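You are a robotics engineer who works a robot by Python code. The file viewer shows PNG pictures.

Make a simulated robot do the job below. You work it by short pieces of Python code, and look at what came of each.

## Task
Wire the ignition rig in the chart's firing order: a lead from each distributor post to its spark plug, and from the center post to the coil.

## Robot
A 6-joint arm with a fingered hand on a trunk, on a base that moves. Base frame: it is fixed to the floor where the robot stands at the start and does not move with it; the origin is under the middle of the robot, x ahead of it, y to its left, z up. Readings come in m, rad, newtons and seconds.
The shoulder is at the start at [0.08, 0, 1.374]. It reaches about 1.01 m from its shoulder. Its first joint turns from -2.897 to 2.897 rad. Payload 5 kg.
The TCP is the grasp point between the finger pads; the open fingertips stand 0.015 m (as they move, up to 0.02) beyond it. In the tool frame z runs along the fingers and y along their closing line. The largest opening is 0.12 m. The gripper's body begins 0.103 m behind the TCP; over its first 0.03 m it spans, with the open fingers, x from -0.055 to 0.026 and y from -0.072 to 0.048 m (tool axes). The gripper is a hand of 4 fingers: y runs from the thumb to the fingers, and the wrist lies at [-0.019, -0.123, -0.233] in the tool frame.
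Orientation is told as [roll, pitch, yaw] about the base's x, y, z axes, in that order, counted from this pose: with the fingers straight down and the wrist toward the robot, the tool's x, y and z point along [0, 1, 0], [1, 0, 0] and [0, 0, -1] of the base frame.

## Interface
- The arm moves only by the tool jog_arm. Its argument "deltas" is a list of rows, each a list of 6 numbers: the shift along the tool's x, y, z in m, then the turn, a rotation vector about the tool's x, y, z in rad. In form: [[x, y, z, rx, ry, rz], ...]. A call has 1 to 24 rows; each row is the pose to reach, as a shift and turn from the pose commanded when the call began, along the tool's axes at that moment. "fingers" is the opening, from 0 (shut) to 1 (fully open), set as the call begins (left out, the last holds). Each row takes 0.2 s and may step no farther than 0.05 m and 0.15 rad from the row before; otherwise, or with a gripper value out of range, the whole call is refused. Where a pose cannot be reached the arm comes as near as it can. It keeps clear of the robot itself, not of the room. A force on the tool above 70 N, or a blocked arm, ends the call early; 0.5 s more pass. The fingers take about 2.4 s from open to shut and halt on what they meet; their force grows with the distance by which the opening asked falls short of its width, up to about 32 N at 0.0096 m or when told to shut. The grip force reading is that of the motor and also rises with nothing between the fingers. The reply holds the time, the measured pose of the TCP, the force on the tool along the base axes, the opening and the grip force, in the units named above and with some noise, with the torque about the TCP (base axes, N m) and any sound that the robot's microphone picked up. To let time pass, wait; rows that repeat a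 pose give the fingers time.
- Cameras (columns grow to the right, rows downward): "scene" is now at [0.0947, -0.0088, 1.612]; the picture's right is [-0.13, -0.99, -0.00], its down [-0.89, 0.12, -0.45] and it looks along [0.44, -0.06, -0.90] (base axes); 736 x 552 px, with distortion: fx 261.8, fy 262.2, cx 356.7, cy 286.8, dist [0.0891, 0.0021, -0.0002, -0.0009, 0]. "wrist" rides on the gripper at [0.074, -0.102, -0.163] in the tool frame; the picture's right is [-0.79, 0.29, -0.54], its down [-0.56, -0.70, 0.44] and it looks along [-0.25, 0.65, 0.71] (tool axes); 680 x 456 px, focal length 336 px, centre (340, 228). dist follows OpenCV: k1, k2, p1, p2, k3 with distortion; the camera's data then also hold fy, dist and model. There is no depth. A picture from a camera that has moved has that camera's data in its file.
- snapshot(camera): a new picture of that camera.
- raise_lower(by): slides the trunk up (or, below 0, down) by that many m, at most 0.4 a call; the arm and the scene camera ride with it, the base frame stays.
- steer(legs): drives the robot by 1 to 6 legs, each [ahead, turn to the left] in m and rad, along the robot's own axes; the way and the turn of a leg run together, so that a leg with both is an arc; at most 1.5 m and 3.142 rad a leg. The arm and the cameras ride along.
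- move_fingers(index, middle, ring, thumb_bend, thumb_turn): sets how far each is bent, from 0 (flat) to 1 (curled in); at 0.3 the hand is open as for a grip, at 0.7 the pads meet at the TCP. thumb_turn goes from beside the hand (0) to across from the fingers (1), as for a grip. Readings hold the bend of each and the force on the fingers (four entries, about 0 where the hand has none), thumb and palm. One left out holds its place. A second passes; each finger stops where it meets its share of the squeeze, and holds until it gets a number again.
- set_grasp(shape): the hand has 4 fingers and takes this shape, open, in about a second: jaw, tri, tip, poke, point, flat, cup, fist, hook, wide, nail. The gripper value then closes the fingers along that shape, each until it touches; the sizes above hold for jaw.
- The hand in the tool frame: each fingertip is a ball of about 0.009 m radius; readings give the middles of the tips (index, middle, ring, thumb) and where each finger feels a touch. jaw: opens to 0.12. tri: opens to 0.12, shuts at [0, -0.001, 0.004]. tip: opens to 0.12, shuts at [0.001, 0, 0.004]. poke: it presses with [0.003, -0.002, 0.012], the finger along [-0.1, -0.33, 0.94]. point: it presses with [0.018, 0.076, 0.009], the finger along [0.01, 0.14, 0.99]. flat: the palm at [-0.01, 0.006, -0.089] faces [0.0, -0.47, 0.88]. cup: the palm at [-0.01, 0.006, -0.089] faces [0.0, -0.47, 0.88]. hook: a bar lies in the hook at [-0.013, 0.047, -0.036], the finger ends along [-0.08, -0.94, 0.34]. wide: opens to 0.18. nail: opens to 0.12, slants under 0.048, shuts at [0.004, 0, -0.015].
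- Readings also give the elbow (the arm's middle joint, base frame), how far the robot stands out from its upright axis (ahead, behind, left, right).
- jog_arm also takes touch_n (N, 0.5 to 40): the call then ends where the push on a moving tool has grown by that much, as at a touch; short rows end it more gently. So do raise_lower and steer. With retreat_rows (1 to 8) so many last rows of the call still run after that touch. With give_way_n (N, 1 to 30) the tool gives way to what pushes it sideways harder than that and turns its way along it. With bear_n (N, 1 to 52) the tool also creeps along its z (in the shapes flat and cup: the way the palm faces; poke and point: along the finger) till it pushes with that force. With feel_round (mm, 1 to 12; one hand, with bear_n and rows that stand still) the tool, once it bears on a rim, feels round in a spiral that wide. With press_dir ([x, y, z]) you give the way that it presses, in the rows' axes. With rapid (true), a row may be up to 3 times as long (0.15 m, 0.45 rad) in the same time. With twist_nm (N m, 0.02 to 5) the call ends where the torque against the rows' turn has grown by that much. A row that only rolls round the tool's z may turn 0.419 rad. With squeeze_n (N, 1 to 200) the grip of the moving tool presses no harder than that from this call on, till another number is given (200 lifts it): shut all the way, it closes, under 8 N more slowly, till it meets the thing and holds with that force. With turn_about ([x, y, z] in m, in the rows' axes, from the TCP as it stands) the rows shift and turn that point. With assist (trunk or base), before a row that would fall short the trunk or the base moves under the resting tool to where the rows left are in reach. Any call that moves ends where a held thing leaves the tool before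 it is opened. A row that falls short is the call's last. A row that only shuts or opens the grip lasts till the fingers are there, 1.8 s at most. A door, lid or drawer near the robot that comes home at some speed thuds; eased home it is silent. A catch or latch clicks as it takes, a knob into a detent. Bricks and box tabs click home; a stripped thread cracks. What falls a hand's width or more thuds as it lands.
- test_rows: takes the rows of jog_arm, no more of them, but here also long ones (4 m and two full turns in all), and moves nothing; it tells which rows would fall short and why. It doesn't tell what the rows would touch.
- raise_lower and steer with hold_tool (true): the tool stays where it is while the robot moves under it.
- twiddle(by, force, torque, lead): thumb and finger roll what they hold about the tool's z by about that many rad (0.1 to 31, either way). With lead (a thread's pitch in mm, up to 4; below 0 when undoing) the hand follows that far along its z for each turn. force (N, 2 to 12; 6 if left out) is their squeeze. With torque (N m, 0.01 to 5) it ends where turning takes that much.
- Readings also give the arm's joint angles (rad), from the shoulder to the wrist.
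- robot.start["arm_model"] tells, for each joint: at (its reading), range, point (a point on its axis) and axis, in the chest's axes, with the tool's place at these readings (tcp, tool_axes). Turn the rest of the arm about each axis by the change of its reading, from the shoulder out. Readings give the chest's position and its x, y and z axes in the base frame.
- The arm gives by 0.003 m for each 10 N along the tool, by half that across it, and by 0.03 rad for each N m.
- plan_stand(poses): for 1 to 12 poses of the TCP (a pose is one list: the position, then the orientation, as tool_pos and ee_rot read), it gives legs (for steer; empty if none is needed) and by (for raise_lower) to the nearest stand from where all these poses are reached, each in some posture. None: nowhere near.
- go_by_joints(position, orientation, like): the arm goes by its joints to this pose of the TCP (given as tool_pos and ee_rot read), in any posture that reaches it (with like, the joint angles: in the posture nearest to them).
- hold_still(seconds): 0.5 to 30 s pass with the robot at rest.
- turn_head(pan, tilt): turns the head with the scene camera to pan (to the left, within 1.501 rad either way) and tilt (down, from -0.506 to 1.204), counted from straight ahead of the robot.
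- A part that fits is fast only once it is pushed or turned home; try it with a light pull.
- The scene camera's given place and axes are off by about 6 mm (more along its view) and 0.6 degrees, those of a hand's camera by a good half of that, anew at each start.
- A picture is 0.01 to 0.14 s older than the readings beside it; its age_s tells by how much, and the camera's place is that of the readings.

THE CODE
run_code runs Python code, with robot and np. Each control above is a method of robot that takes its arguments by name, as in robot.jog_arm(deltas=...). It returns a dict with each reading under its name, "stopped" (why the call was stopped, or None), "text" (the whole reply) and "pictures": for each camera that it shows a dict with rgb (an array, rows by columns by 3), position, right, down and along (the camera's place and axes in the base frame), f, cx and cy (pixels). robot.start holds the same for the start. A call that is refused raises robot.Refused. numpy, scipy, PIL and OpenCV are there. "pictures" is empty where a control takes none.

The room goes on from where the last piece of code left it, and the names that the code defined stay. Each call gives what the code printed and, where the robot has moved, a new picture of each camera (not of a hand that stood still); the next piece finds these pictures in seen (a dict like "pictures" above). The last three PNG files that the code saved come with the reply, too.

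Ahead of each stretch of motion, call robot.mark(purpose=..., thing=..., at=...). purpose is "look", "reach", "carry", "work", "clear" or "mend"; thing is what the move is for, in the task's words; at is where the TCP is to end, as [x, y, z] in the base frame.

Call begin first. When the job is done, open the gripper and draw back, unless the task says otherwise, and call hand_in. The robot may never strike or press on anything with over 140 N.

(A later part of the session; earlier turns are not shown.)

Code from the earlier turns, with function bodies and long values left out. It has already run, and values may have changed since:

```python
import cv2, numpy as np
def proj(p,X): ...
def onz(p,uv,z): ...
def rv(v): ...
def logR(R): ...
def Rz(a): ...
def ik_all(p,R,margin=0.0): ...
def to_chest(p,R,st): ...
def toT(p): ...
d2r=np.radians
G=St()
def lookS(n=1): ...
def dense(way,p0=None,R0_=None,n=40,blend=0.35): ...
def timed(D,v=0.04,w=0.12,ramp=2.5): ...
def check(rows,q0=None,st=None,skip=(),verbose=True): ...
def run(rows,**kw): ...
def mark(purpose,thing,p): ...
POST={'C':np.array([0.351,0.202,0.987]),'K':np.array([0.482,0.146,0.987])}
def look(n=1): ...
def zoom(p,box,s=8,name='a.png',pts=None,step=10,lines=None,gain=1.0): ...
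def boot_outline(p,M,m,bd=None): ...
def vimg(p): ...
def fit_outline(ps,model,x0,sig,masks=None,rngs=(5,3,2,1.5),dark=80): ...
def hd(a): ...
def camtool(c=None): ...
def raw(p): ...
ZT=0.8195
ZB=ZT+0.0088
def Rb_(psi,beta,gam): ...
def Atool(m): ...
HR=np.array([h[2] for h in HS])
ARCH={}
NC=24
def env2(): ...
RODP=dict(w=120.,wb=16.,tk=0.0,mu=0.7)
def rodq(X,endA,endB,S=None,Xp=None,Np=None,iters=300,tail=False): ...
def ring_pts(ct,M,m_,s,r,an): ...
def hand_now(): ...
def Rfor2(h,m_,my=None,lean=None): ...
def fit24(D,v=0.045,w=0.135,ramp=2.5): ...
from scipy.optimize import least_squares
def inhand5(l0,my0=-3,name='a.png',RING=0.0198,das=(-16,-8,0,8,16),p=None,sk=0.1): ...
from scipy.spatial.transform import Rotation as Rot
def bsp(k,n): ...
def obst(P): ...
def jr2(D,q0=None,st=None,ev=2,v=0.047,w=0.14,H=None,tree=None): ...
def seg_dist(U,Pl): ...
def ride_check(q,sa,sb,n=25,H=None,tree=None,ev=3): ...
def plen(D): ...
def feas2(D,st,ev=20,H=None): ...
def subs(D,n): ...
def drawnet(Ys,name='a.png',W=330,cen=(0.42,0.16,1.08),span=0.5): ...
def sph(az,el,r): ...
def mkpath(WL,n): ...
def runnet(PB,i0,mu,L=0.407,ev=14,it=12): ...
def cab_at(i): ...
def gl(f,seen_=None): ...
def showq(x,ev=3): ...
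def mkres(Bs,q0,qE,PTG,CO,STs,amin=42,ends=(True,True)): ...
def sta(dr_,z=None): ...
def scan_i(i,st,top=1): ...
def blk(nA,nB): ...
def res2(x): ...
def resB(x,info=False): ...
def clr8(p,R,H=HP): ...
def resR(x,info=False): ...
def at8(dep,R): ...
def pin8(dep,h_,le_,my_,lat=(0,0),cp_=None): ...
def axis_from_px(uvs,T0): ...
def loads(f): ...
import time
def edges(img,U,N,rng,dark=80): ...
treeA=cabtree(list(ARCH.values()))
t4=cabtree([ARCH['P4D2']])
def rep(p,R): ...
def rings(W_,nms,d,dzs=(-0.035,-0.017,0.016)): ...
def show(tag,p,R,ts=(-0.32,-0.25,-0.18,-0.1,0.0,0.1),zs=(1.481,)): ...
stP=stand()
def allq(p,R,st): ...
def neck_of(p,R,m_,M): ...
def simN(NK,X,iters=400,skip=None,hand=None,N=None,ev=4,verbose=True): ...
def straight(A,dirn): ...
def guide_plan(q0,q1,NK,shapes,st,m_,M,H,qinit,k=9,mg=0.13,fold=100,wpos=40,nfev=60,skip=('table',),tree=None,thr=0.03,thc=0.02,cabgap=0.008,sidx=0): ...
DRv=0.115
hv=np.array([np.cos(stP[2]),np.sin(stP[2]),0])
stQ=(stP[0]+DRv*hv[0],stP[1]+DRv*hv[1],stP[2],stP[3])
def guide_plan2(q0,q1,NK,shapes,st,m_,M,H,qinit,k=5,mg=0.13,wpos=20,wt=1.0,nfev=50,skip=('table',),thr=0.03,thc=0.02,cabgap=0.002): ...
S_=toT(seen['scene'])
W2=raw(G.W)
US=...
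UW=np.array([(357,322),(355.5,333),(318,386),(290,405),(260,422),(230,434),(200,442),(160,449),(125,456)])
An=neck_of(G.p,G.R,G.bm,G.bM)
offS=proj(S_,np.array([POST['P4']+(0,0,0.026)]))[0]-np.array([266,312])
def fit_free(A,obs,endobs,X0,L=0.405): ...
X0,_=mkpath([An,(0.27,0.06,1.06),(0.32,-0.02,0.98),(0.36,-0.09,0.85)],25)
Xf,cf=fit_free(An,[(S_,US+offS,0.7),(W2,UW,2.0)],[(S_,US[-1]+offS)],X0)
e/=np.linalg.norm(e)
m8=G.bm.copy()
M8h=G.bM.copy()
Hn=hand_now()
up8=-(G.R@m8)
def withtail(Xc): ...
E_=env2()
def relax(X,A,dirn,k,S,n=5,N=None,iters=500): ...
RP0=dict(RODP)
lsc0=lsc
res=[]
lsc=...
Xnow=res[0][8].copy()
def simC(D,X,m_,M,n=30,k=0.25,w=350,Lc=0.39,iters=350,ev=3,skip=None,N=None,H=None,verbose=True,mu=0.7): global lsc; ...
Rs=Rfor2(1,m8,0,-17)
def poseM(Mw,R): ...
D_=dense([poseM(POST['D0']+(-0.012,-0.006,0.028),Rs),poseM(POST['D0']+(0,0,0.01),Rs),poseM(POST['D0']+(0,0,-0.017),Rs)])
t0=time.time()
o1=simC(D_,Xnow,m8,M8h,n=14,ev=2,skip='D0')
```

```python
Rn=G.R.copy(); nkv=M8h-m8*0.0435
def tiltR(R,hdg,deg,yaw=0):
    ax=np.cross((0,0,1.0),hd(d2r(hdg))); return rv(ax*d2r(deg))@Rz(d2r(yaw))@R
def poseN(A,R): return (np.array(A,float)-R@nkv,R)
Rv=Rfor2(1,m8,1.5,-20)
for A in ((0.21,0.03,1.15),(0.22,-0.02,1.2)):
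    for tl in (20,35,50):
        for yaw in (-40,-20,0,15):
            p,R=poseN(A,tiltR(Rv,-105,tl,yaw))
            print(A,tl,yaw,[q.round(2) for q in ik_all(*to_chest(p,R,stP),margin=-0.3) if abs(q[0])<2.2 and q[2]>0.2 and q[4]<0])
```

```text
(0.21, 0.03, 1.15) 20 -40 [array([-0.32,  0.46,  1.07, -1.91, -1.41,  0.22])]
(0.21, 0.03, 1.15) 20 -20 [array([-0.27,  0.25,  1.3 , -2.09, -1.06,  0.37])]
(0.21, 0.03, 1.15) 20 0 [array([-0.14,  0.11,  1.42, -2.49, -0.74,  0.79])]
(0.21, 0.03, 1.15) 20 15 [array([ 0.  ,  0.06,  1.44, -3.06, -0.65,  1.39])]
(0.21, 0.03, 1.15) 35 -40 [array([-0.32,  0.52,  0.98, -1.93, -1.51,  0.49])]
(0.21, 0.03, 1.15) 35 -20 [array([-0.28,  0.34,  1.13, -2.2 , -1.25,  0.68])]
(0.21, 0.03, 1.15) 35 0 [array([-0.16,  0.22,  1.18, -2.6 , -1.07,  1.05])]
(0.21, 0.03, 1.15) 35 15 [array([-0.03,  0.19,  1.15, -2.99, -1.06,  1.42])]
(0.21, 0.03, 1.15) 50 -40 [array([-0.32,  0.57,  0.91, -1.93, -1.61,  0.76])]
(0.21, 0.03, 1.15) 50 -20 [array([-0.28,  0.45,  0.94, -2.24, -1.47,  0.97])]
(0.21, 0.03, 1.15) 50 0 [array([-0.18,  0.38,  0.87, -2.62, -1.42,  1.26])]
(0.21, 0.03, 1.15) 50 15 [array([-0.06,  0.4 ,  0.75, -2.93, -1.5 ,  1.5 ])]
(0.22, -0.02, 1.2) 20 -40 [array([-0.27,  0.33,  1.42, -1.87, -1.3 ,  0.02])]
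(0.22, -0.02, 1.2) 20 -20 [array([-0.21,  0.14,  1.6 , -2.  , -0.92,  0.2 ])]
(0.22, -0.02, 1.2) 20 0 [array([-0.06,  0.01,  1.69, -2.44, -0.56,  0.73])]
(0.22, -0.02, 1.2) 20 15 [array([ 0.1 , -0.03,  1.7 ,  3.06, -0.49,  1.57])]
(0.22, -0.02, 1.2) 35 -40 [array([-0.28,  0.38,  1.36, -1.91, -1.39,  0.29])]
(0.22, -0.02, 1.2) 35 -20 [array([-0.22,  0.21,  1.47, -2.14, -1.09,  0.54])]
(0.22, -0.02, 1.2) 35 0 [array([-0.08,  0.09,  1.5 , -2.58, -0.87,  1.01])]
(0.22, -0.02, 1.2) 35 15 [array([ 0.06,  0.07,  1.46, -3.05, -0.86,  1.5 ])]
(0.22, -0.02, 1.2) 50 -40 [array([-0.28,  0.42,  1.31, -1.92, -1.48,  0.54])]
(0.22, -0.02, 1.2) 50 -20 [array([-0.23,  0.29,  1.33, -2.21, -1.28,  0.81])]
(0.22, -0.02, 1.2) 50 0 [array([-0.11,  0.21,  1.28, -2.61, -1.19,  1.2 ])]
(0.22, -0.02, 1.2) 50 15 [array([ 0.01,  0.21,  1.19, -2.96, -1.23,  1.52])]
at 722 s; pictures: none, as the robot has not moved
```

```python
from scipy.interpolate import PchipInterpolator
def keypath(keys,n=200):
    # keys: (A, R) neck position and attitude; smooth through them
    R0k=keys[0][1]; K=np.array([np.r_[A,logR(R@R0k.T)] for A,R in keys])
    d=np.r_[0,np.cumsum([max(np.linalg.norm(x[:3])/0.04,np.linalg.norm(x[3:])/0.12,1e-3) for x in np.diff(K,axis=0)])]
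    X=PchipInterpolator(d,K)(np.linspace(0,d[-1],n))
    return [poseN(x[:3],rv(x[3:])@R0k) for x in X]
Ah=neck_of(*poseM(POST['D0']+(-0.012,-0.006,0.022),Rs),m8,M8h)
Aend=Ah-DRv*hv
var={
 'a':[(An,Rn),((0.20,0.05,1.13),tiltR(Rv,-135,25,-5)),((0.205,-0.01,1.17),tiltR(Rv,-125,48,-8)),((0.215,0.0,1.12),tiltR(Rv,-110,42,-5)),(Aend,tiltR(Rv,-105,12,0))],
 'b':[(An,Rn),((0.19,0.06,1.12),tiltR(Rv,-150,28,-5)),((0.185,0.02,1.15),tiltR(Rv,-140,45,-8)),((0.20,0.03,1.10),tiltR(Rv,-120,35,-5)),(Aend,tiltR(Rv,-105,10,0))],
}
oo={}
for k_,keys in var.items():
    D_=keypath(keys); R_=D_[-1][1]
    D2_=D_+dense([poseN(Ah,R_),poseM(POST['D0']+(0,0,0.01),Rs),poseM(POST['D0']+(0,0,-0.017),Rs)],p0=D_[-1][0],R0_=R_)
    print(k_,plen(D_)); oo[k_]=simC(D2_,Xnow,m8,M8h,n=30,ev=2,skip='D0')
```

```text
a (np.float64(0.36422014042778056), np.float64(96.19813147588849))
[0.219 0.107 1.057] tail [ 0.389 -0.062  0.828] hd -95 sl -0 exit -40/30 tq 0.47 chart 0.035 loops 0.013
[0.209 0.089 1.086] tail [ 0.346 -0.088  0.831] hd -22 sl 4 exit -68/21 tq 0.32 chart 0.036 loops 0.075
[0.202 0.067 1.113] tail [ 0.259 -0.1    0.828] hd -10 sl 0 exit -102/10 tq -0.08 board 0.08 loops 0.115
[0.2   0.041 1.137] tail [ 0.205 -0.108  0.833] hd -1 sl 6 exit -116/2 tq -0.23 board 0.089 loops 0.126
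[0.201 0.012 1.157] tail [ 0.204 -0.115  0.836] hd 8 sl 10 exit -118/-7 tq -0.23 board 0.09 loops 0.141
[ 0.207 -0.009  1.163] tail [ 0.203 -0.123  0.833] hd 18 sl 6 exit -116/-12 tq -0.20 board 0.091 loops 0.149
[ 0.214 -0.003  1.13 ] tail [ 0.204 -0.125  0.825] hd 23 sl -7 exit -109/1 tq -0.12 board 0.089 loops 0.126
[0.217 0.013 1.099] tail [ 0.204 -0.126  0.825] hd 25 sl -7 exit -104/12 tq -0.08 board 0.089 loops 0.106
[0.219 0.039 1.077] tail [ 0.204 -0.126  0.825] hd 26 sl -7 exit -101/21 tq -0.07 board 0.088 loops 0.093
[0.22  0.073 1.06 ] tail [ 0.204 -0.127  0.825] hd 29 sl -7 exit -99/28 tq -0.06 board 0.088 loops 0.093
[0.22  0.107 1.05 ] tail [ 0.205 -0.129  0.825] hd 33 sl -7 exit -98/30 tq -0.07 board 0.086 loops 0.097
[0.242 0.137 1.05 ] tail [ 0.201 -0.117  0.826] hd -2 sl -6 exit -101/26 tq -0.11 board 0.085 loops 0.084
[0.263 0.166 1.05 ] tail [ 0.212 -0.099  0.828] hd -60 sl -0 exit -102/23 tq -0.13 board 0.067 loops 0.070
[0.284 0.196 1.05 ] tail [ 0.238 -0.077  0.828] hd -96 sl 0 exit -101/21 tq -0.13 board 0.046 loops 0.048
[0.299 0.207 1.029] tail [ 0.244 -0.066  0.828] hd -103 sl -0 exit -95/31 tq -0.09 board 0.039 loops 0.029
[0.299 0.207 1.011] tail [ 0.251 -0.069  0.825] hd -122 sl -7 exit -93/36 tq -0.07 P4 0.039 loops 0.025
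b (np.float64(0.2981039385687401), np.float64(94.12242193060119))
[0.219 0.107 1.057] tail [ 0.389 -0.062  0.828] hd -95 sl -0 exit -40/30 tq 0.47 chart 0.035 loops 0.013
[0.205 0.093 1.081] tail [ 0.345 -0.092  0.833] hd -17 sl 7 exit -70/23 tq 0.31 chart 0.035 loops 0.076
[0.195 0.076 1.103] tail [ 0.248 -0.099  0.828] hd -3 sl -0 exit -113/11 tq -0.20 board 0.078 loops 0.120
[0.189 0.056 1.124] tail [ 0.197 -0.103  0.828] hd -1 sl 0 exit -128/2 tq -0.34 board 0.081 loops 0.130
[0.186 0.032 1.142] tail [ 0.192 -0.101  0.828] hd -2 sl 0 exit -128/-7 tq -0.33 board 0.081 loops 0.142
[0.189 0.022 1.135] tail [ 0.19  -0.11   0.828] hd 20 sl -0 exit -125/-3 tq -0.26 board 0.077 loops 0.139
[0.198 0.028 1.107] tail [ 0.192 -0.115  0.825] hd 34 sl -7 exit -117/9 tq -0.18 board 0.072 loops 0.122
[0.206 0.042 1.083] tail [ 0.192 -0.116  0.825] hd 36 sl -7 exit -110/19 tq -0.12 board 0.072 loops 0.106
[0.213 0.066 1.066] tail [ 0.193 -0.117  0.825] hd 38 sl -7 exit -104/26 tq -0.10 board 0.071 loops 0.099
[0.218 0.095 1.054] tail [ 0.193 -0.117  0.825] hd 40 sl -7 exit -101/31 tq -0.09 board 0.071 loops 0.099
[0.232 0.123 1.05 ] tail [ 0.194 -0.119  0.825] hd 45 sl -7 exit -101/29 tq -0.11 board 0.07 loops 0.091
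[0.25  0.148 1.05 ] tail [ 0.188 -0.101  0.828] hd -9 sl -1 exit -104/27 tq -0.15 board 0.072 loops 0.082
[0.269 0.175 1.05 ] tail [ 0.207 -0.082  0.828] hd -84 sl -0 exit -104/25 tq -0.16 board 0.054 loops 0.070
[0.286 0.199 1.05 ] tail [ 0.222 -0.068  0.828] hd -102 sl 0 exit -104/22 tq -0.16 board 0.04 loops 0.043
[0.299 0.207 1.027] tail [ 0.228 -0.062  0.828] hd -109 sl -0 exit -98/32 tq -0.12 board 0.036 loops 0.029
[0.299 0.207 1.011] tail [ 0.237 -0.068  0.826] hd -139 sl -5 exit -95/36 tq -0.09 board 0.039 loops 0.028
at 722 s; pictures: none, as the robot has not moved
```

```python
keys=[(An,Rn),((0.205,0.06,1.135),tiltR(Rv,-120,20,-4)),((0.215,-0.025,1.225),tiltR(Rv,-110,42,-8)),((0.212,0.02,1.185),tiltR(Rv,-105,44,-8)),((0.215,0.075,1.11),tiltR(Rv,-105,30,-4)),(Aend+(0,0,0.004),tiltR(Rv,-105,9,0))]
Dsw=keypath(keys); R_=Dsw[-1][1]
D2_=Dsw+dense([poseN(Ah+(0,0,0.004),R_),poseM(POST['D0']+(0,0,0.01),Rs),poseM(POST['D0']+(0,0,-0.017),Rs)],p0=Dsw[-1][0],R0_=R_)
print(plen(Dsw)); o3=simC(D2_,Xnow,m8,M8h,n=40,ev=2,skip='D0')
cc=jr2(Dsw,H=Hn,tree=treeA,v=0.028,w=0.09,ev=3)
ride_check(cc['q'],stP,stQ,H=Hn,tree=treeA,ev=6)
```

```text
(np.float64(0.44363689678864526), np.float64(85.66846587561623))
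[0.219 0.107 1.057] tail [ 0.389 -0.062  0.828] hd -95 sl -0 exit -40/30 tq 0.47 chart 0.035 loops 0.013
[0.211 0.094 1.083] tail [ 0.348 -0.084  0.828] hd -29 sl 0 exit -63/21 tq 0.35 chart 0.035 loops 0.064
[0.207 0.077 1.11 ] tail [ 0.291 -0.094  0.833] hd -13 sl 7 exit -84/15 tq 0.14 board 0.075 loops 0.110
[0.205 0.061 1.134] tail [ 0.253 -0.107  0.844] hd 3 sl 22 exit -97/9 tq -0.02 board 0.085 loops 0.117
[0.206 0.04  1.159] tail [ 0.229 -0.115  0.855] hd 9 sl 39 exit -102/3 tq -0.07 board 0.09 loops 0.130
[0.209 0.02  1.18 ] tail [ 0.21  -0.121  0.865] hd 13 sl 59 exit -105/-2 tq -0.10 board 0.097 loops 0.145
[ 0.212 -0.002  1.203] tail [ 0.168 -0.129  0.875] hd 111 sl 86 exit -111/-9 tq -0.18 board 0.109 loops 0.166
[ 0.215 -0.023  1.223] tail [ 0.168 -0.141  0.89 ] hd 81 sl 87 exit -111/-12 tq -0.16 board 0.123 loops 0.187
[ 0.213 -0.004  1.207] tail [ 0.177 -0.124  0.873] hd 78 sl 87 exit -107/-13 tq -0.11 board 0.104 loops 0.168
[0.212 0.019 1.186] tail [ 0.17  -0.135  0.868] hd 60 sl 71 exit -105/-7 tq -0.08 board 0.104 loops 0.147
[0.212 0.039 1.162] tail [ 0.144 -0.104  0.847] hd -30 sl 26 exit -108/-5 tq -0.14 board 0.096 loops 0.127
[0.213 0.056 1.138] tail [ 0.157 -0.086  0.828] hd -62 sl -0 exit -107/-1 tq -0.13 board 0.072 loops 0.112
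[0.215 0.074 1.112] tail [ 0.148 -0.114  0.828] hd 25 sl -0 exit -107/7 tq -0.14 board 0.077 loops 0.101
[0.217 0.09  1.086] tail [ 0.162 -0.125  0.826] hd 75 sl -7 exit -105/16 tq -0.13 board 0.066 loops 0.099
[0.219 0.104 1.062] tail [ 0.162 -0.125  0.825] hd 75 sl -7 exit -104/25 tq -0.14 board 0.066 loops 0.101
[0.233 0.125 1.054] tail [ 0.162 -0.125  0.828] hd 76 sl -0 exit -105/25 tq -0.18 board 0.066 loops 0.093
[0.253 0.152 1.054] tail [ 0.202 -0.092  0.828] hd -152 sl -0 exit -102/28 tq -0.14 board 0.066 loops 0.078
[0.27  0.177 1.054] tail [ 0.183 -0.073  0.828] hd -115 sl 0 exit -108/23 tq -0.21 board 0.047 loops 0.070
[0.288 0.2   1.053] tail [ 0.191 -0.051  0.828] hd -113 sl 0 exit -109/23 tq -0.23 board 0.027 loops 0.041
[0.299 0.207 1.027] tail [ 0.196 -0.048  0.828] hd -118 sl -0 exit -105/33 tq -0.20 board 0.025 loops 0.029
[0.299 0.207 1.011] tail [ 0.197 -0.049  0.825] hd -121 sl -7 exit -104/38 tq -0.17 board 0.024 loops 0.028
rows 22 clear (0.089, 'cam', 'board', 19) joint margin 0.30 max step 0.12 end q [-0.19  0.32  0.93 -2.54 -0.85  0.81]
0 [0.216 0.108 1.046] [-0.19  0.23  1.19 -2.27 -0.6   0.51] r 110 idx c 98 thumb
3 [0.208 0.087 1.088] [-0.2   0.23  1.16 -2.47 -0.81  0.67] r 119 cam c 99 thumb
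6 [0.209 0.044 1.15 ] [-0.18  0.2   1.28 -2.5  -0.96  0.77] r 134 cam c 116 idx
9 [ 0.217 -0.009  1.209] [-0.15  0.17  1.45 -2.46 -1.02  0.85] r 159 cam c 161 idx
12 [0.214 0.036 1.171] [-0.21  0.3   1.18 -2.43 -1.21  0.97] r 137 cam c 124 thumb
15 [0.216 0.079 1.106] [-0.21  0.37  0.9  -2.51 -1.19  1.  ] r 107 cam c 93 thumb
18 [0.218 0.105 1.057] [-0.2   0.37  0.84 -2.56 -1.02  0.91] r 90 cam c 95 thumb
21 [0.22  0.111 1.04 ] [-0.19  0.32  0.93 -2.54 -0.85  0.81] r 90 cam c 97 thumb
min: rigid 89 cable 92
0 [0.233 0.112 1.05 ] r 72 cam c 97 thumb
6 [0.249 0.136 1.05 ] r 67 cam c 93 thumb
12 [0.266 0.159 1.05 ] r 61 cam c 70 idx
18 [0.283 0.182 1.05 ] r 42 idx c 44 idx
24 [0.3   0.206 1.05 ] r 20 idx c 21 idx
min 0.02 0.021
at 722 s; pictures: none, as the robot has not moved
```

```python
vv={}
vv['c']=[(An,Rn),((0.215,0.055,1.135),tiltR(Rv,-110,18,-3)),((0.228,-0.02,1.20),tiltR(Rv,-100,30,-5)),((0.226,0.03,1.16),tiltR(Rv,-98,22,-4)),((0.222,0.08,1.10),tiltR(Rv,-100,11,-2)),(Aend+(0,0,0.004),tiltR(Rv,-105,5,0))]
vv['d']=[(An,Rn),((0.215,0.04,1.13),tiltR(Rv,-110,18,-3)),((0.225,-0.06,1.19),tiltR(Rv,-100,26,-5)),((0.225,0.0,1.16),tiltR(Rv,-98,20,-4)),((0.222,0.07,1.10),tiltR(Rv,-100,11,-2)),(Aend+(0,0,0.004),tiltR(Rv,-105,5,0))]
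for k_,keys in vv.items():
    Dsw=keypath(keys); R_=Dsw[-1][1]
    D2_=Dsw+dense([poseN(Ah+(0,0,0.004),R_),poseM(POST['D0']+(0,0,0.01),Rs),poseM(POST['D0']+(0,0,-0.017),Rs)],p0=Dsw[-1][0],R0_=R_)
    print(k_,plen(Dsw)); oo[k_]=simC(D2_,Xnow,m8,M8h,n=40,ev=2,skip='D0')
```

```text
c (np.float64(0.3936631053616934), np.float64(58.01310527609304))
[0.219 0.107 1.057] tail [ 0.389 -0.062  0.828] hd -95 sl -0 exit -40/30 tq 0.47 chart 0.035 loops 0.013
[0.216 0.094 1.083] tail [ 0.348 -0.085  0.83 ] hd -27 sl 2 exit -61/23 tq 0.36 chart 0.035 loops 0.059
[0.215 0.078 1.106] tail [ 0.33  -0.094  0.838] hd -10 sl 13 exit -73/17 tq 0.25 chart 0.049 loops 0.090
[0.215 0.062 1.127] tail [ 0.31  -0.102  0.846] hd 2 sl 25 exit -81/12 tq 0.17 chart 0.07 loops 0.106
[0.216 0.043 1.148] tail [ 0.279 -0.112  0.851] hd 7 sl 33 exit -88/7 tq 0.08 board 0.088 loops 0.116
[0.219 0.021 1.167] tail [ 0.259 -0.124  0.86 ] hd 17 sl 48 exit -92/3 tq 0.04 board 0.096 loops 0.129
[ 0.224 -0.     1.185] tail [ 0.232 -0.141  0.869] hd 30 sl 71 exit -96/-1 tq -0.01 board 0.115 loops 0.146
[ 0.228 -0.018  1.198] tail [ 0.208 -0.152  0.875] hd 0 sl 87 exit -99/-5 tq -0.06 board 0.132 loops 0.160
[0.227 0.006 1.18 ] tail [ 0.207 -0.148  0.871] hd -77 sl 84 exit -98/2 tq -0.05 board 0.132 loops 0.138
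[0.226 0.028 1.162] tail [ 0.195 -0.144  0.868] hd -30 sl 69 exit -99/8 tq -0.06 board 0.13 loops 0.119
[0.225 0.048 1.142] tail [ 0.189 -0.12   0.849] hd -59 sl 30 exit -100/10 tq -0.08 board 0.103 loops 0.104
[0.223 0.064 1.121] tail [ 0.197 -0.111  0.834] hd -75 sl 8 exit -98/13 tq -0.08 board 0.092 loops 0.096
[0.222 0.081 1.098] tail [ 0.197 -0.11   0.828] hd -75 sl -0 exit -98/20 tq -0.08 board 0.089 loops 0.093
[0.221 0.096 1.074] tail [ 0.182 -0.125  0.828] hd -15 sl -0 exit -98/25 tq -0.09 board 0.101 loops 0.096
[0.224 0.112 1.054] tail [ 0.182 -0.127  0.828] hd -11 sl -0 exit -101/30 tq -0.12 board 0.1 loops 0.096
[0.241 0.136 1.054] tail [ 0.189 -0.115  0.828] hd -47 sl -0 exit -102/27 tq -0.14 board 0.084 loops 0.085
[0.257 0.159 1.054] tail [ 0.22  -0.101  0.828] hd -93 sl 0 exit -99/25 tq -0.11 board 0.07 loops 0.069
[0.273 0.181 1.054] tail [ 0.227 -0.078  0.828] hd -99 sl 0 exit -101/25 tq -0.13 board 0.05 loops 0.060
[0.29  0.202 1.05 ] tail [ 0.234 -0.058  0.828] hd -103 sl 0 exit -101/26 tq -0.14 board 0.033 loops 0.038
[0.299 0.207 1.025] tail [ 0.238 -0.059  0.828] hd -114 sl -0 exit -96/35 tq -0.09 board 0.034 loops 0.029
[0.299 0.207 1.011] tail [ 0.249 -0.07   0.826] hd -158 sl -7 exit -93/36 tq -0.07 P4 0.039 loops 0.025
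d (np.float64(0.4377869363734132), np.float64(50.26170556860698))
[0.219 0.107 1.057] tail [ 0.389 -0.062  0.828] hd -95 sl -0 exit -40/30 tq 0.47 chart 0.035 loops 0.013
[0.216 0.089 1.081] tail [ 0.345 -0.093  0.831] hd -16 sl 4 exit -63/24 tq 0.33 chart 0.035 loops 0.065
[0.215 0.069 1.104] tail [ 0.343 -0.099  0.837] hd -7 sl 12 exit -71/16 tq 0.28 chart 0.037 loops 0.093
[0.215 0.046 1.125] tail [ 0.307 -0.111  0.84 ] hd 8 sl 16 exit -83/11 tq 0.15 chart 0.07 loops 0.107
[0.216 0.022 1.143] tail [ 0.285 -0.125  0.846] hd 18 sl 25 exit -87/7 tq 0.10 board 0.093 loops 0.120
[ 0.218 -0.005  1.159] tail [ 0.268 -0.143  0.855] hd 32 sl 38 exit -90/4 tq 0.07 board 0.107 loops 0.137
[ 0.221 -0.032  1.175] tail [ 0.245 -0.167  0.863] hd 40 sl 55 exit -94/2 tq 0.02 board 0.132 loops 0.158
[ 0.225 -0.058  1.189] tail [ 0.227 -0.191  0.87 ] hd 50 sl 78 exit -95/-2 tq -0.00 board 0.166 loops 0.180
[ 0.225 -0.033  1.177] tail [ 0.223 -0.186  0.87 ] hd 6 sl 77 exit -95/3 tq -0.01 board 0.166 loops 0.158
[ 0.225 -0.007  1.164] tail [ 0.217 -0.177  0.867] hd -28 sl 66 exit -95/7 tq -0.02 board 0.162 loops 0.136
[0.225 0.019 1.146] tail [ 0.213 -0.159  0.856] hd -55 sl 41 exit -96/10 tq -0.03 board 0.142 loops 0.116
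[0.224 0.042 1.128] tail [ 0.218 -0.148  0.845] hd -69 sl 23 exit -94/13 tq -0.02 board 0.129 loops 0.101
[0.222 0.064 1.106] tail [ 0.222 -0.143  0.835] hd -77 sl 9 exit -93/16 tq -0.01 board 0.121 loops 0.093
[0.221 0.085 1.083] tail [ 0.224 -0.142  0.828] hd -79 sl 0 exit -92/20 tq -0.01 board 0.114 loops 0.093
[0.221 0.103 1.06 ] tail [ 0.223 -0.142  0.828] hd -79 sl -0 exit -92/27 tq -0.02 board 0.111 loops 0.093
[0.235 0.127 1.054] tail [ 0.229 -0.136  0.828] hd -87 sl 0 exit -93/25 tq -0.04 board 0.099 loops 0.080
[0.253 0.152 1.054] tail [ 0.233 -0.111  0.828] hd -92 sl 0 exit -96/24 tq -0.07 board 0.078 loops 0.067
[0.27  0.177 1.054] tail [ 0.237 -0.085  0.828] hd -95 sl 0 exit -98/24 tq -0.10 board 0.056 loops 0.056
[0.288 0.201 1.052] tail [ 0.243 -0.062  0.828] hd -99 sl 0 exit -100/25 tq -0.12 board 0.037 loops 0.041
[0.299 0.207 1.026] tail [ 0.245 -0.062  0.828] hd -103 sl -0 exit -94/34 tq -0.08 board 0.036 loops 0.028
[0.299 0.207 1.011] tail [ 0.246 -0.062  0.825] hd -104 sl -7 exit -93/38 tq -0.07 board 0.036 loops 0.026
at 722 s; pictures: none, as the robot has not moved
```

```python
Dsw=keypath(vv['d'],300); Av=np.array([neck_of(p,R,m8,M8h) for p,R in Dsw]); it=int(Av[:,1].argmin())
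rows=timed(Dsw[:it+1],v=0.025,w=0.08,ramp=2.5)+timed(Dsw[it:],v=0.023,w=0.08,ramp=2.5); print(len(rows))
cc=check(rows,skip=('table',))
mark('mend','eighth lead, off lead 4 and on to the white post',rows[-1][0])
r=run(rows); print(r['finger forces'])
look(1); G.ih[2]=0.028; inhand5(-20,1,sk=0.2)
lookS(1); zoom(G.S,(180,240,340,380),6,'b.png',gain=1.15)
```

```text
25
rows 25 clear (0.098, 'cam', 'board', 24) joint margin 0.20 max step 0.08 end q [-0.19  0.29  1.02 -2.48 -0.75  0.71]
t 728.5 p [0.2311 0.1096 1.0499] F [-1.4  0.7 -0.4] w 0.0058 grip 13.8 stop None {'touch': [[0.0047, 0.007, -0.0147], None, None, [0.0037, -0.0099, -0.0162]]}
[12.1, 0.0, 0.0, 0.0, 11.7, 0.0]
in hand: lean -1.3 m_y 32.5 s 0.0195 off -0.0009 y -0.0001 r 0.0089 ring 0.0198 n 2 4 M [ 0.0205  0.0068 -0.0176] [(-2.7, [-1.0, 33.0]), (-1.6, [-27.0, 1.0]), (-1.6, [-28.0, 1.0]), (-1.0, [-60.0, -1.0]), (-0.7, [-10.0, 2.0]), (-0.7, [-28.0, 1.0])]
at 732 s; pictures: scene, wrist, a.png, b.png
```

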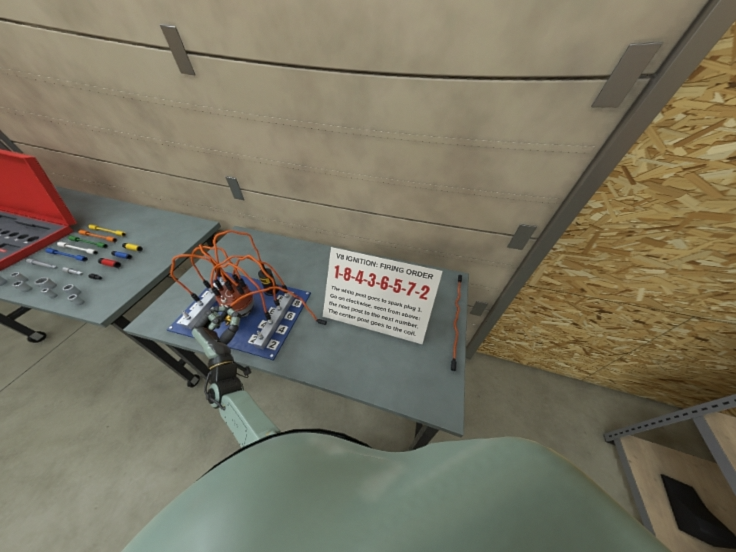

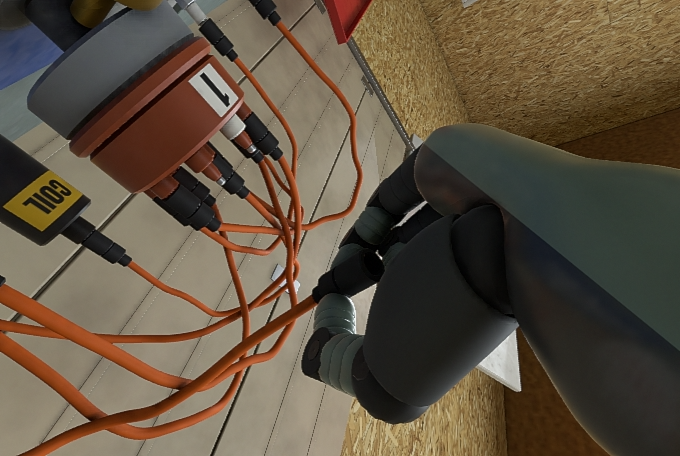

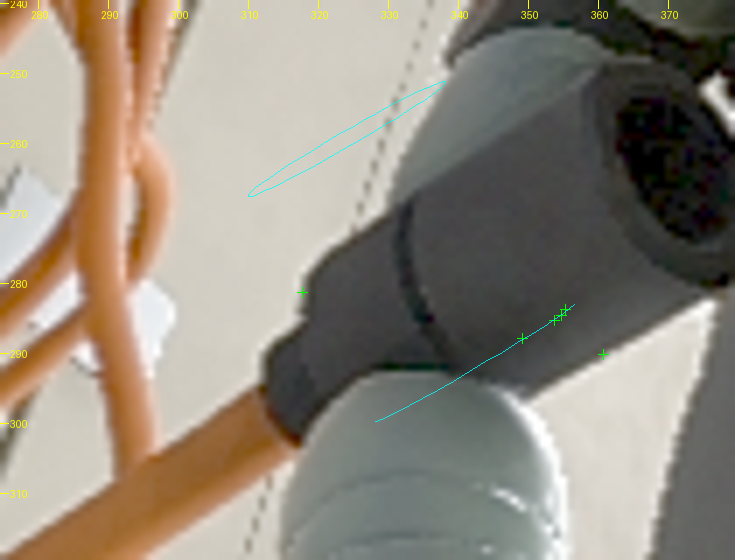

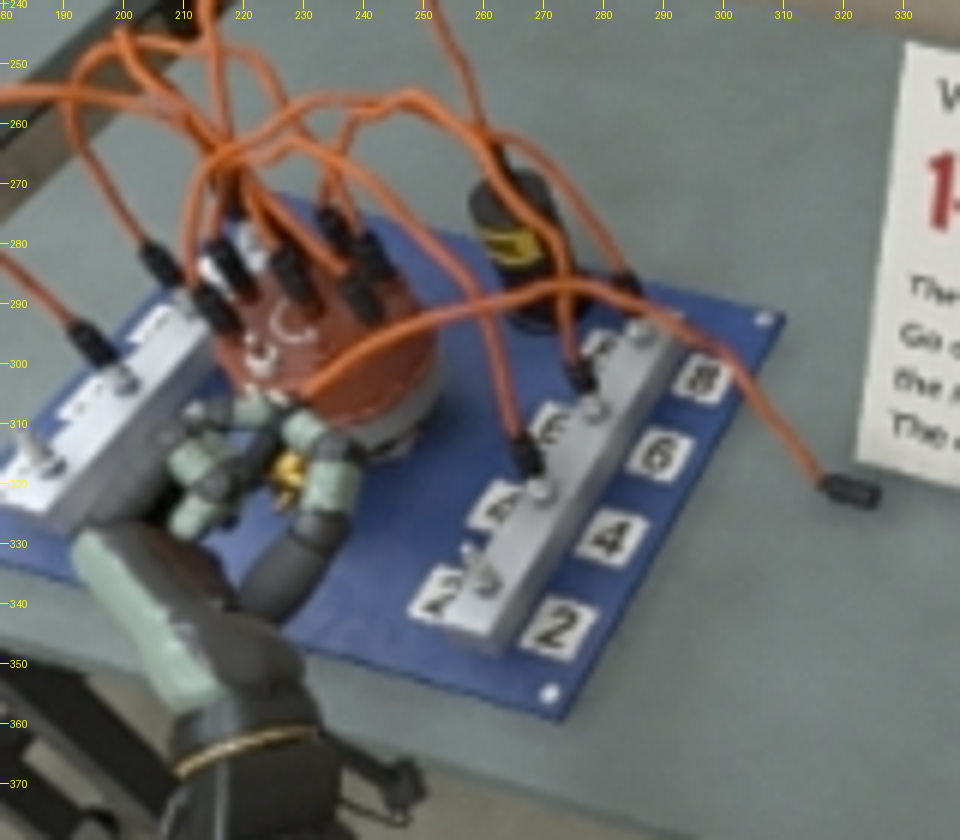

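```python
Wl=G.W; ct=camtool(); ct['rgb']=Wl['rgb']
print(Wl['tips'], G.tips)
img=vimg(ct)
def pose_(x): 
    mm=np.array([np.cos(x[3])*np.cos(x[4]),np.sin(x[4]),np.sin(x[3])*np.cos(x[4])]); return np.array(x[:3]),mm
# hand-picked: mouth centre, neck end centre, ring centre
def r0(x):
    M_,mm=pose_(x)
    return np.r_[proj(ct,M_[None])[0]-(371.5,264.5),proj(ct,(M_-mm*0.043)[None])[0]-(318,297),((M_-mm*0.026)[1]+0.001)*3000,(x[3]+1.7)*2]
x=least_squares(r0,[0.004,0,-0.04,-1.7,0],x_scale=[.01,.01,.01,.3,.3]).x; print(x)
f_=lambda p,x: boot_outline(p,*pose_(x))
mk=lambda U:(U[:,0]<372)&~((U[:,1]>289)&(U[:,0]>318)&(U[:,0]<350))
xs,sd,dat,q_=fit_outline([ct],f_,x,[0.005,0.003,0.005,0.3,0.2],[mk],(5,3,2,1.5),85)
M_,mm=pose_(xs); print(xs,sd,q_,np.degrees(xs[3:]))
mid=(Wl['tips'][0]+Wl['tips'][3])/2; s_=(M_-mid)@mm; print('mid',mid,'s',s_,'axis-mid',M_-mm*s_-mid)
a_=np.linspace(-3.15,3.15,50)
zoom(ct,(295,230,400,320),7,'a.png',pts=f_(ct,xs)[0][dat[0][2]],lines=[proj(ct,ring_pts(ct,M_,mm,s,r_,a_)) for s,r_ in ((0,0.00885),(0.0198,0.00885),(0.033,0.00885),(0.043,0.0054))],gain=2.2)
W3=toT(seen['wrist']); zoom(W3,(295,230,400,320),7,'b.png',gain=2.2)
```

```text
[[ 0.0058  0.0104 -0.0153]
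 [-0.0112 -0.0013 -0.0706]
 [-0.0331 -0.0058 -0.078 ]
 [ 0.0032 -0.0155 -0.0173]] [[ 0.0058  0.0104 -0.0153]
 [-0.0112 -0.0013 -0.0706]
 [-0.0331 -0.0058 -0.078 ]
 [ 0.0032 -0.0155 -0.0173]]
[ 0.0043  0.0034 -0.0408 -1.6742  0.1685]
[ 0.0064  0.001  -0.0447 -1.6513  0.145 ] [0.0011 0.0019 0.0022 0.0523 0.0889] (22, 0.25) [-94.6138   8.3091]
mid [ 0.0045 -0.0026 -0.0163] s 0.02838538803728711 axis-mid [ 0.0042 -0.0006 -0.0004]
at 732 s; pictures: a.png, b.png
```

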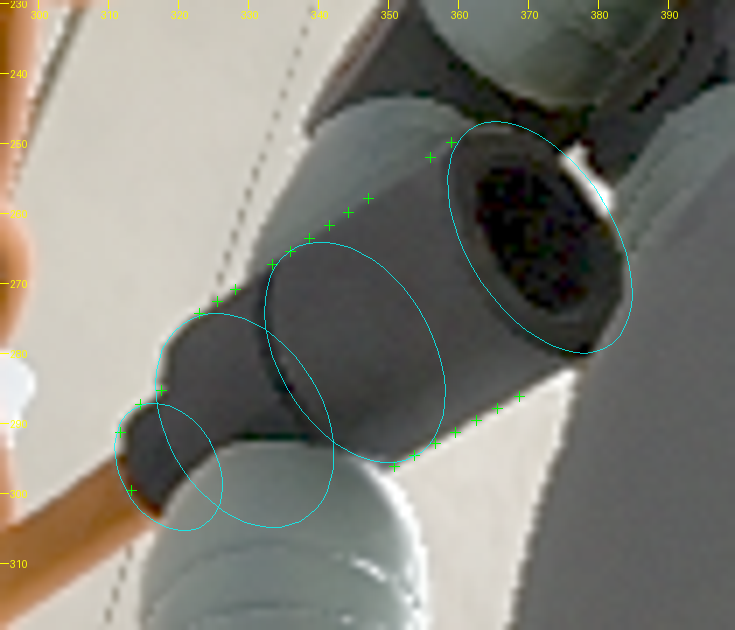

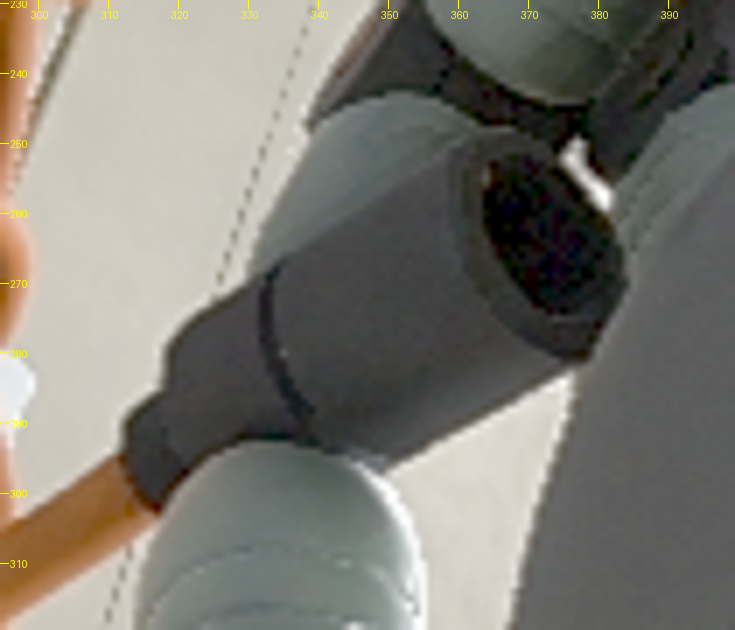

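```python
mB,MB=mm.copy(),M_.copy(); Hn=hand_now(); pcB=MB-mB*0.028
S_=toT(seen['scene'])
AB=neck_of(G.p,G.R,mB,MB); print(AB,G.R@mB)
US=np.array([(231,304.5),(238,299.5),(246,294.5),(254,291.5),(262,290),(269,287.5),(274,286.7),(281,288.5),(288,291.5),(294,295),(300,299),(305,305.5),(311,313),(316.5,320)])
UW=np.array([(300,307),(275,323),(245,348),(215,373),(190,392),(160,408),(125,417),(90,424),(55,437),(25,453)])
X0,_=mkpath([AB,(0.31,0.06,1.05),(0.36,-0.02,0.97),(0.39,-0.10,0.83)],25)
Xf,cf=fit_free(AB,[(S_,US+offS,0.7),(raw(G.W),UW,2.0)],[(S_,US[-1]+offS)],X0,L=0.39); print(Xf[::3].round(3),cf)
print(onz(S_,np.array((316.5,320.3))+offS,ZB),onz(S_,np.array((326,322))+offS,ZB))
xh=np.array([1.0,0,0])
def KF(p,psi,beta,gam): 
    R=Rb_(d2r(psi),d2r(beta),d2r(gam))@Atool(xh).T; return (np.array(p,float),R)
def keypath2(keys,pc,n=300):
    Rs_=[k[1] for k in keys]; d=[0]
    for a,b in zip(keys[:-1],keys[1:]): d.append(d[-1]+max(np.linalg.norm(b[0]-a[0])/0.04,np.linalg.norm(logR(b[1]@a[1].T))/0.12,1e-3))
    d=np.array(d); tt=np.linspace(0,d[-1],n)
    P=PchipInterpolator(d,np.array([k[0] for k in keys]))(tt)
    qs=Rot.from_matrix(np.array(Rs_)).as_quat()
    for i in range(1,len(qs)):
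        if qs[i]@qs[i-1]<0: qs[i]*=-1
    Q=Rot.from_quat(PchipInterpolator(d,qs)(tt)).as_matrix()
    return [(p-R@pc,R) for p,R in zip(P,Q)]
KH1=[(G.p+G.R@pcB,G.R),KF((0.205,0.01,1.12),150,58,15),KF((0.225,-0.15,1.21),135,8,20),KF((0.25,-0.35,1.25),118,-10,20),KF((0.26,-0.55,1.25),112,-10,20)]
KH2=[KH1[-1],KF((0.255,-0.44,1.20),110,10,16),KF((0.245,-0.26,1.05),105,28,10),KF((0.238,-0.17,0.92),102,40,4),KF((0.235,-0.135,0.85),100,45,0)]
DH1=keypath2(KH1,pcB); DH2=keypath2(KH2,pcB)
feas2(DH1,stP,ev=30,H=Hn); feas2(DH2,stP,ev=30,H=Hn)
```

```text
[0.2344 0.1063 1.0415] [-0.9494  0.148  -0.2769]
[[ 0.234  0.106  1.041]
 [ 0.278  0.086  1.047]
 [ 0.316  0.057  1.047]
 [ 0.352  0.03   1.032]
 [ 0.378  0.002  1.003]
 [ 0.382 -0.038  0.976]
 [ 0.379 -0.069  0.94 ]
 [ 0.377 -0.09   0.895]
 [ 0.377 -0.109  0.85 ]] 11.72464692951666
[ 0.3888 -0.101   0.8283] [ 0.3925 -0.1415  0.8283]
0 [0.22  0.109 1.042] [-0.18  0.28  1.04 -2.47 -0.73  0.7 ]  0.39 q4 r100 cam c93 thumb
30 [0.213 0.084 1.068] [-0.23  0.18  1.46 -1.62 -0.62  0.04]  0.40 q2 r132 idx c96 thumb
60 [0.209 0.051 1.094] [-0.21  0.15  1.75 -1.01 -0.81 -0.39]  0.37 q2 r162 idx c96 idx
90 [0.209 0.012 1.121] [-0.14  0.16  1.97 -0.69 -1.07 -0.52]  0.38 q2 r190 idx c109 idx
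120 [ 0.212 -0.033  1.152] [-0.01  0.19  2.16 -0.43 -1.32 -0.51]  0.41 q3 r225 idx c133 idx
150 [ 0.22  -0.087  1.183] [ 0.21  0.21  2.32 -0.11 -1.51 -0.41]  0.25 q3 r271 idx c179 idx
180 [ 0.23  -0.153  1.21 ] [ 0.47  0.22  2.43  0.18 -1.66 -0.27]  0.14 q3 r326 idx c240 idx
210 [ 0.242 -0.245  1.235] [ 0.78  0.24  2.5   0.43 -1.78 -0.12]  0.06 q3 r325 ring c329 idx
240 [ 0.253 -0.352  1.248] [ 1.12  0.28  2.5   0.66 -1.86 -0.05]  0.06 q3 r321 ring c424 idx
270 [ 0.26  -0.454  1.248] [ 1.4   0.32  2.43  0.83 -1.89 -0.13]  0.11 q5 r317 ring c514 idx
299 [ 0.263 -0.553  1.248] [ 1.62  0.39  2.28  0.97 -1.9  -0.25]  0.10 q5 r318 idx c606 idx
0 [ 0.263 -0.553  1.248] [ 1.62  0.39  2.28  0.97 -1.9  -0.25]  0.10 q5 r318 idx c606 idx
30 [ 0.261 -0.498  1.227] [ 1.42  0.28  2.45  0.68 -1.88 -0.34]  0.12 q3 r309 idx c544 idx
60 [ 0.258 -0.446  1.201] [ 1.18  0.17  2.53  0.37 -1.8  -0.4 ]  0.03 q3 r297 idx c484 idx
90 [ 0.256 -0.396  1.169] [ 0.93  0.07  2.53  0.08 -1.68 -0.39]  0.03 q3 r283 idx c424 idx
120 [ 0.253 -0.349  1.133] [ 0.68 -0.    2.47 -0.19 -1.56 -0.29]  0.10 q3 r266 idx c367 idx
150 [ 0.25  -0.304  1.092] [ 0.47 -0.03  2.35 -0.42 -1.47 -0.15]  0.19 q2 r248 idx c310 idx
180 [ 0.247 -0.264  1.05 ] [ 0.31 -0.02  2.19 -0.61 -1.44  0.01]  0.20 q2 r228 idx c255 idx
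210 [ 0.245 -0.227  1.004] [ 0.18  0.02  1.99 -0.76 -1.44  0.16]  0.24 q2 r207 idx c206 idx
240 [ 0.242 -0.194  0.955] [ 0.09  0.09  1.75 -0.87 -1.45  0.3 ]  0.31 q2 r183 idx c167 idx
270 [ 0.239 -0.164  0.904] [ 0.02  0.19  1.47 -0.94 -1.47  0.46]  0.41 q2 r133 idx c136 idx
299 [ 0.237 -0.139  0.852] [-0.02  0.33  1.11 -0.98 -1.47  0.64]  0.53 q5 r73 idx c119 palm
at 732 s; pictures: none, as the robot has not moved
```

```python
KH1=[(G.p+G.R@pcB,G.R),KF((0.21,0.01,1.12),150,58,15),KF((0.24,-0.15,1.205),135,6,18),KF((0.268,-0.35,1.245),118,-12,21),KF((0.27,-0.55,1.245),112,-10,22)]
KH2=[KH1[-1],KF((0.28,-0.44,1.195),110,8,15),KF((0.258,-0.26,1.05),105,26,8),KF((0.243,-0.175,0.92),102,40,4),KF((0.238,-0.14,0.85),100,45,0)]
DH1=keypath2(KH1,pcB); DH2=keypath2(KH2,pcB)
feas2(DH1+DH2,stP,ev=50,H=Hn)
Xs=np.r_[Xf,[Xf[-1]+(0,-0.0176,0),Xf[-1]+(0,-0.0426,0)]]; Xs[-3:,2]=ZB
oH=simC(DH1+DH2,Xs,mB,MB,n=56,ev=3)
```

```text
0 [0.22  0.109 1.042] [-0.18  0.28  1.04 -2.47 -0.73  0.7 ]  0.39 q4 r100 cam c93 thumb
50 [0.213 0.061 1.087] [-0.21  0.16  1.67 -1.15 -0.73 -0.3 ]  0.38 q2 r151 idx c93 idx
100 [ 0.215 -0.003  1.132] [-0.1   0.18  2.03 -0.59 -1.16 -0.54]  0.40 q2 r199 idx c111 idx
150 [ 0.231 -0.086  1.178] [ 0.23  0.24  2.28 -0.08 -1.54 -0.4 ]  0.29 q3 r264 idx c169 idx
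200 [ 0.254 -0.206  1.22 ] [ 0.68  0.26  2.42  0.36 -1.73 -0.17]  0.15 q3 r307 ring c285 idx
250 [ 0.272 -0.384  1.243] [ 1.21  0.28  2.43  0.73 -1.82 -0.08]  0.13 q3 r303 ring c446 idx
300 [ 0.273 -0.553  1.243] [ 1.62  0.37  2.26  0.96 -1.85 -0.28]  0.16 q5 r308 idx c603 idx
350 [ 0.283 -0.464  1.205] [ 1.25  0.24  2.43  0.47 -1.81 -0.37]  0.13 q3 r278 idx c500 idx
400 [ 0.279 -0.381  1.154] [ 0.87  0.11  2.44  0.02 -1.66 -0.35]  0.13 q3 r254 idx c400 idx
450 [ 0.267 -0.304  1.092] [ 0.52  0.03  2.3  -0.37 -1.52 -0.15]  0.25 q2 r232 idx c308 idx
500 [ 0.256 -0.24   1.021] [ 0.26  0.03  2.04 -0.67 -1.46  0.09]  0.25 q2 r204 idx c221 idx
550 [ 0.247 -0.188  0.937] [ 0.08  0.12  1.66 -0.9  -1.45  0.35]  0.34 q2 r170 idx c159 idx
599 [ 0.24  -0.144  0.852] [-0.01  0.32  1.12 -0.98 -1.47  0.63]  0.54 q2 r76 idx c122 palm
[0.234 0.106 1.041] tail [ 0.396 -0.118  0.825] hd -155 sl -7 exit -13/-12 tq 0.33 P6 0.011 loops 0.008
[0.225 0.055 1.08 ] tail [ 0.397 -0.119  0.825] hd -160 sl -7 exit -4/-34 tq 0.24 chart 0.019 loops 0.001
[ 0.221 -0.004  1.117] tail [ 0.399 -0.124  0.825] hd -173 sl -8 exit -15/-59 tq 0.24 chart 0.017 loops 0.063
[ 0.228 -0.064  1.152] tail [ 0.4   -0.124  0.825] hd -175 sl -8 exit -21/-73 tq 0.11 chart 0.016 loops 0.122
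[ 0.239 -0.126  1.181] tail [ 0.396 -0.118  0.828] hd -164 sl -0 exit 9/-77 tq -0.03 chart 0.02 loops 0.157
[ 0.249 -0.191  1.203] tail [ 0.344 -0.141  0.828] hd 23 sl 0 exit 46/-79 tq -0.04 chart 0.032 loops 0.196
[ 0.261 -0.259  1.22 ] tail [ 0.312 -0.188  0.839] hd 46 sl 15 exit 70/-77 tq -0.05 chart 0.075 loops 0.229
[ 0.268 -0.327  1.23 ] tail [ 0.296 -0.245  0.849] hd 66 sl 29 exit 78/-75 tq -0.06 chart 0.105 loops 0.274
[ 0.27  -0.396  1.231] tail [ 0.286 -0.313  0.849] hd 78 sl 28 exit 79/-75 tq -0.06 chart 0.122 loops 0.337
[ 0.271 -0.465  1.231] tail [ 0.282 -0.378  0.849] hd 85 sl 29 exit 78/-75 tq -0.06 chart 0.13 loops 0.399
[ 0.272 -0.535  1.23 ] tail [ 0.281 -0.451  0.848] hd 89 sl 28 exit 74/-76 tq -0.04 chart 0.133 loops 0.470
[ 0.279 -0.491  1.207] tail [ 0.284 -0.457  0.825] hd 93 sl -8 exit 14/-81 tq -0.07 chart 0.128 loops 0.470
[ 0.282 -0.429  1.172] tail [ 0.284 -0.457  0.825] hd 92 sl -8 exit 30/-74 tq 0.09 chart 0.109 loops 0.420
[ 0.277 -0.371  1.133] tail [ 0.284 -0.458  0.825] hd 91 sl -8 exit 45/-79 tq 0.19 chart 0.122 loops 0.367
[ 0.268 -0.317  1.088] tail [ 0.284 -0.459  0.825] hd 91 sl -8 exit 39/-83 tq 0.23 chart 0.13 loops 0.334
[ 0.26  -0.268  1.038] tail [ 0.285 -0.46   0.825] hd 94 sl -7 exit 40/-84 tq 0.29 chart 0.13 loops 0.297
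[ 0.252 -0.227  0.982] tail [ 0.287 -0.462  0.825] hd 99 sl -7 exit 80/-83 tq 0.44 chart 0.129 loops 0.263
[ 0.245 -0.192  0.921] tail [ 0.3   -0.511  0.825] hd 104 sl -7 exit -72/-72 tq 0.25 chart 0.108 loops 0.244
[ 0.239 -0.16   0.859] tail [ 0.306 -0.529  0.825] hd 107 sl -7 exit -74/-30 tq -0.24 chart 0.103 loops 0.226
[ 0.238 -0.15   0.838] tail [ 0.311 -0.527  0.825] hd 121 sl -7 exit -75/-17 tq -0.40 chart 0.104 loops 0.225
at 732 s; pictures: none, as the robot has not moved
```

```python
KH1=[(G.p+G.R@pcB,G.R),KF((0.21,0.02,1.125),150,55,15),KF((0.235,-0.14,1.21),135,4,18),KF((0.268,-0.35,1.245),118,-14,21),KF((0.265,-0.585,1.245),112,-12,22)]
DH1=keypath2(KH1,pcB)
rows=fit24(DH1,v=0.036,w=0.125,ramp=2.5); print(len(rows))
cc=check(rows,skip=('table',))
mark('mend','eighth lead, to lay it straight and grip it anew',rows[-1][0])
if cc:
    r=run(rows); print(r['finger forces'])
```

```text
28
rows 28 clear (0.107, 'idx', 'D7', 0) joint margin 0.12 max step 0.35 end q [ 1.7   0.4   2.19  1.03 -1.86 -0.31]
t 740.2 p [ 0.2763 -0.5867  1.2293] F [-0.3 -0.9 -0.4] w 0.0073 grip 13.9 stop None {'touch': [[0.0044, 0.0085, -0.0153], None, None, [0.0042, -0.0085, -0.0152]]}
[19.8, 0.0, 0.0, 0.1, 20.0, 0.0]
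at 740 s; pictures: scene, wrist
```

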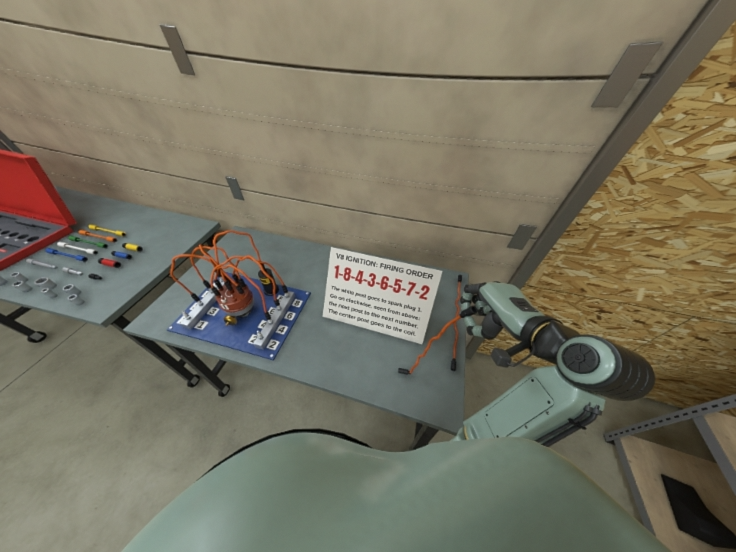

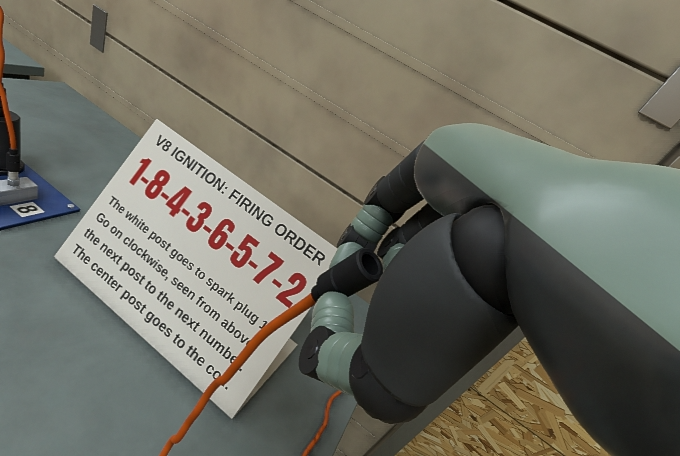

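```python
S_=toT(seen['scene'])
zoom(S_,(385,290,495,390),7,'b.png',gain=1.15)
for z in (ZB,0.845): print(z,onz(S_,(409,372.3),z),onz(S_,(398.5,370.3),ZB))
print(neck_of(G.p,G.R,mB,MB))
```

```text
0.8283 [ 0.2966 -0.5125  0.8283] [ 0.2924 -0.4755  0.8283]
0.845 [ 0.2886 -0.5114  0.845 ] [ 0.2924 -0.4755  0.8283]
[ 0.2674 -0.5798  1.2311]
at 740 s; pictures: b.png
```

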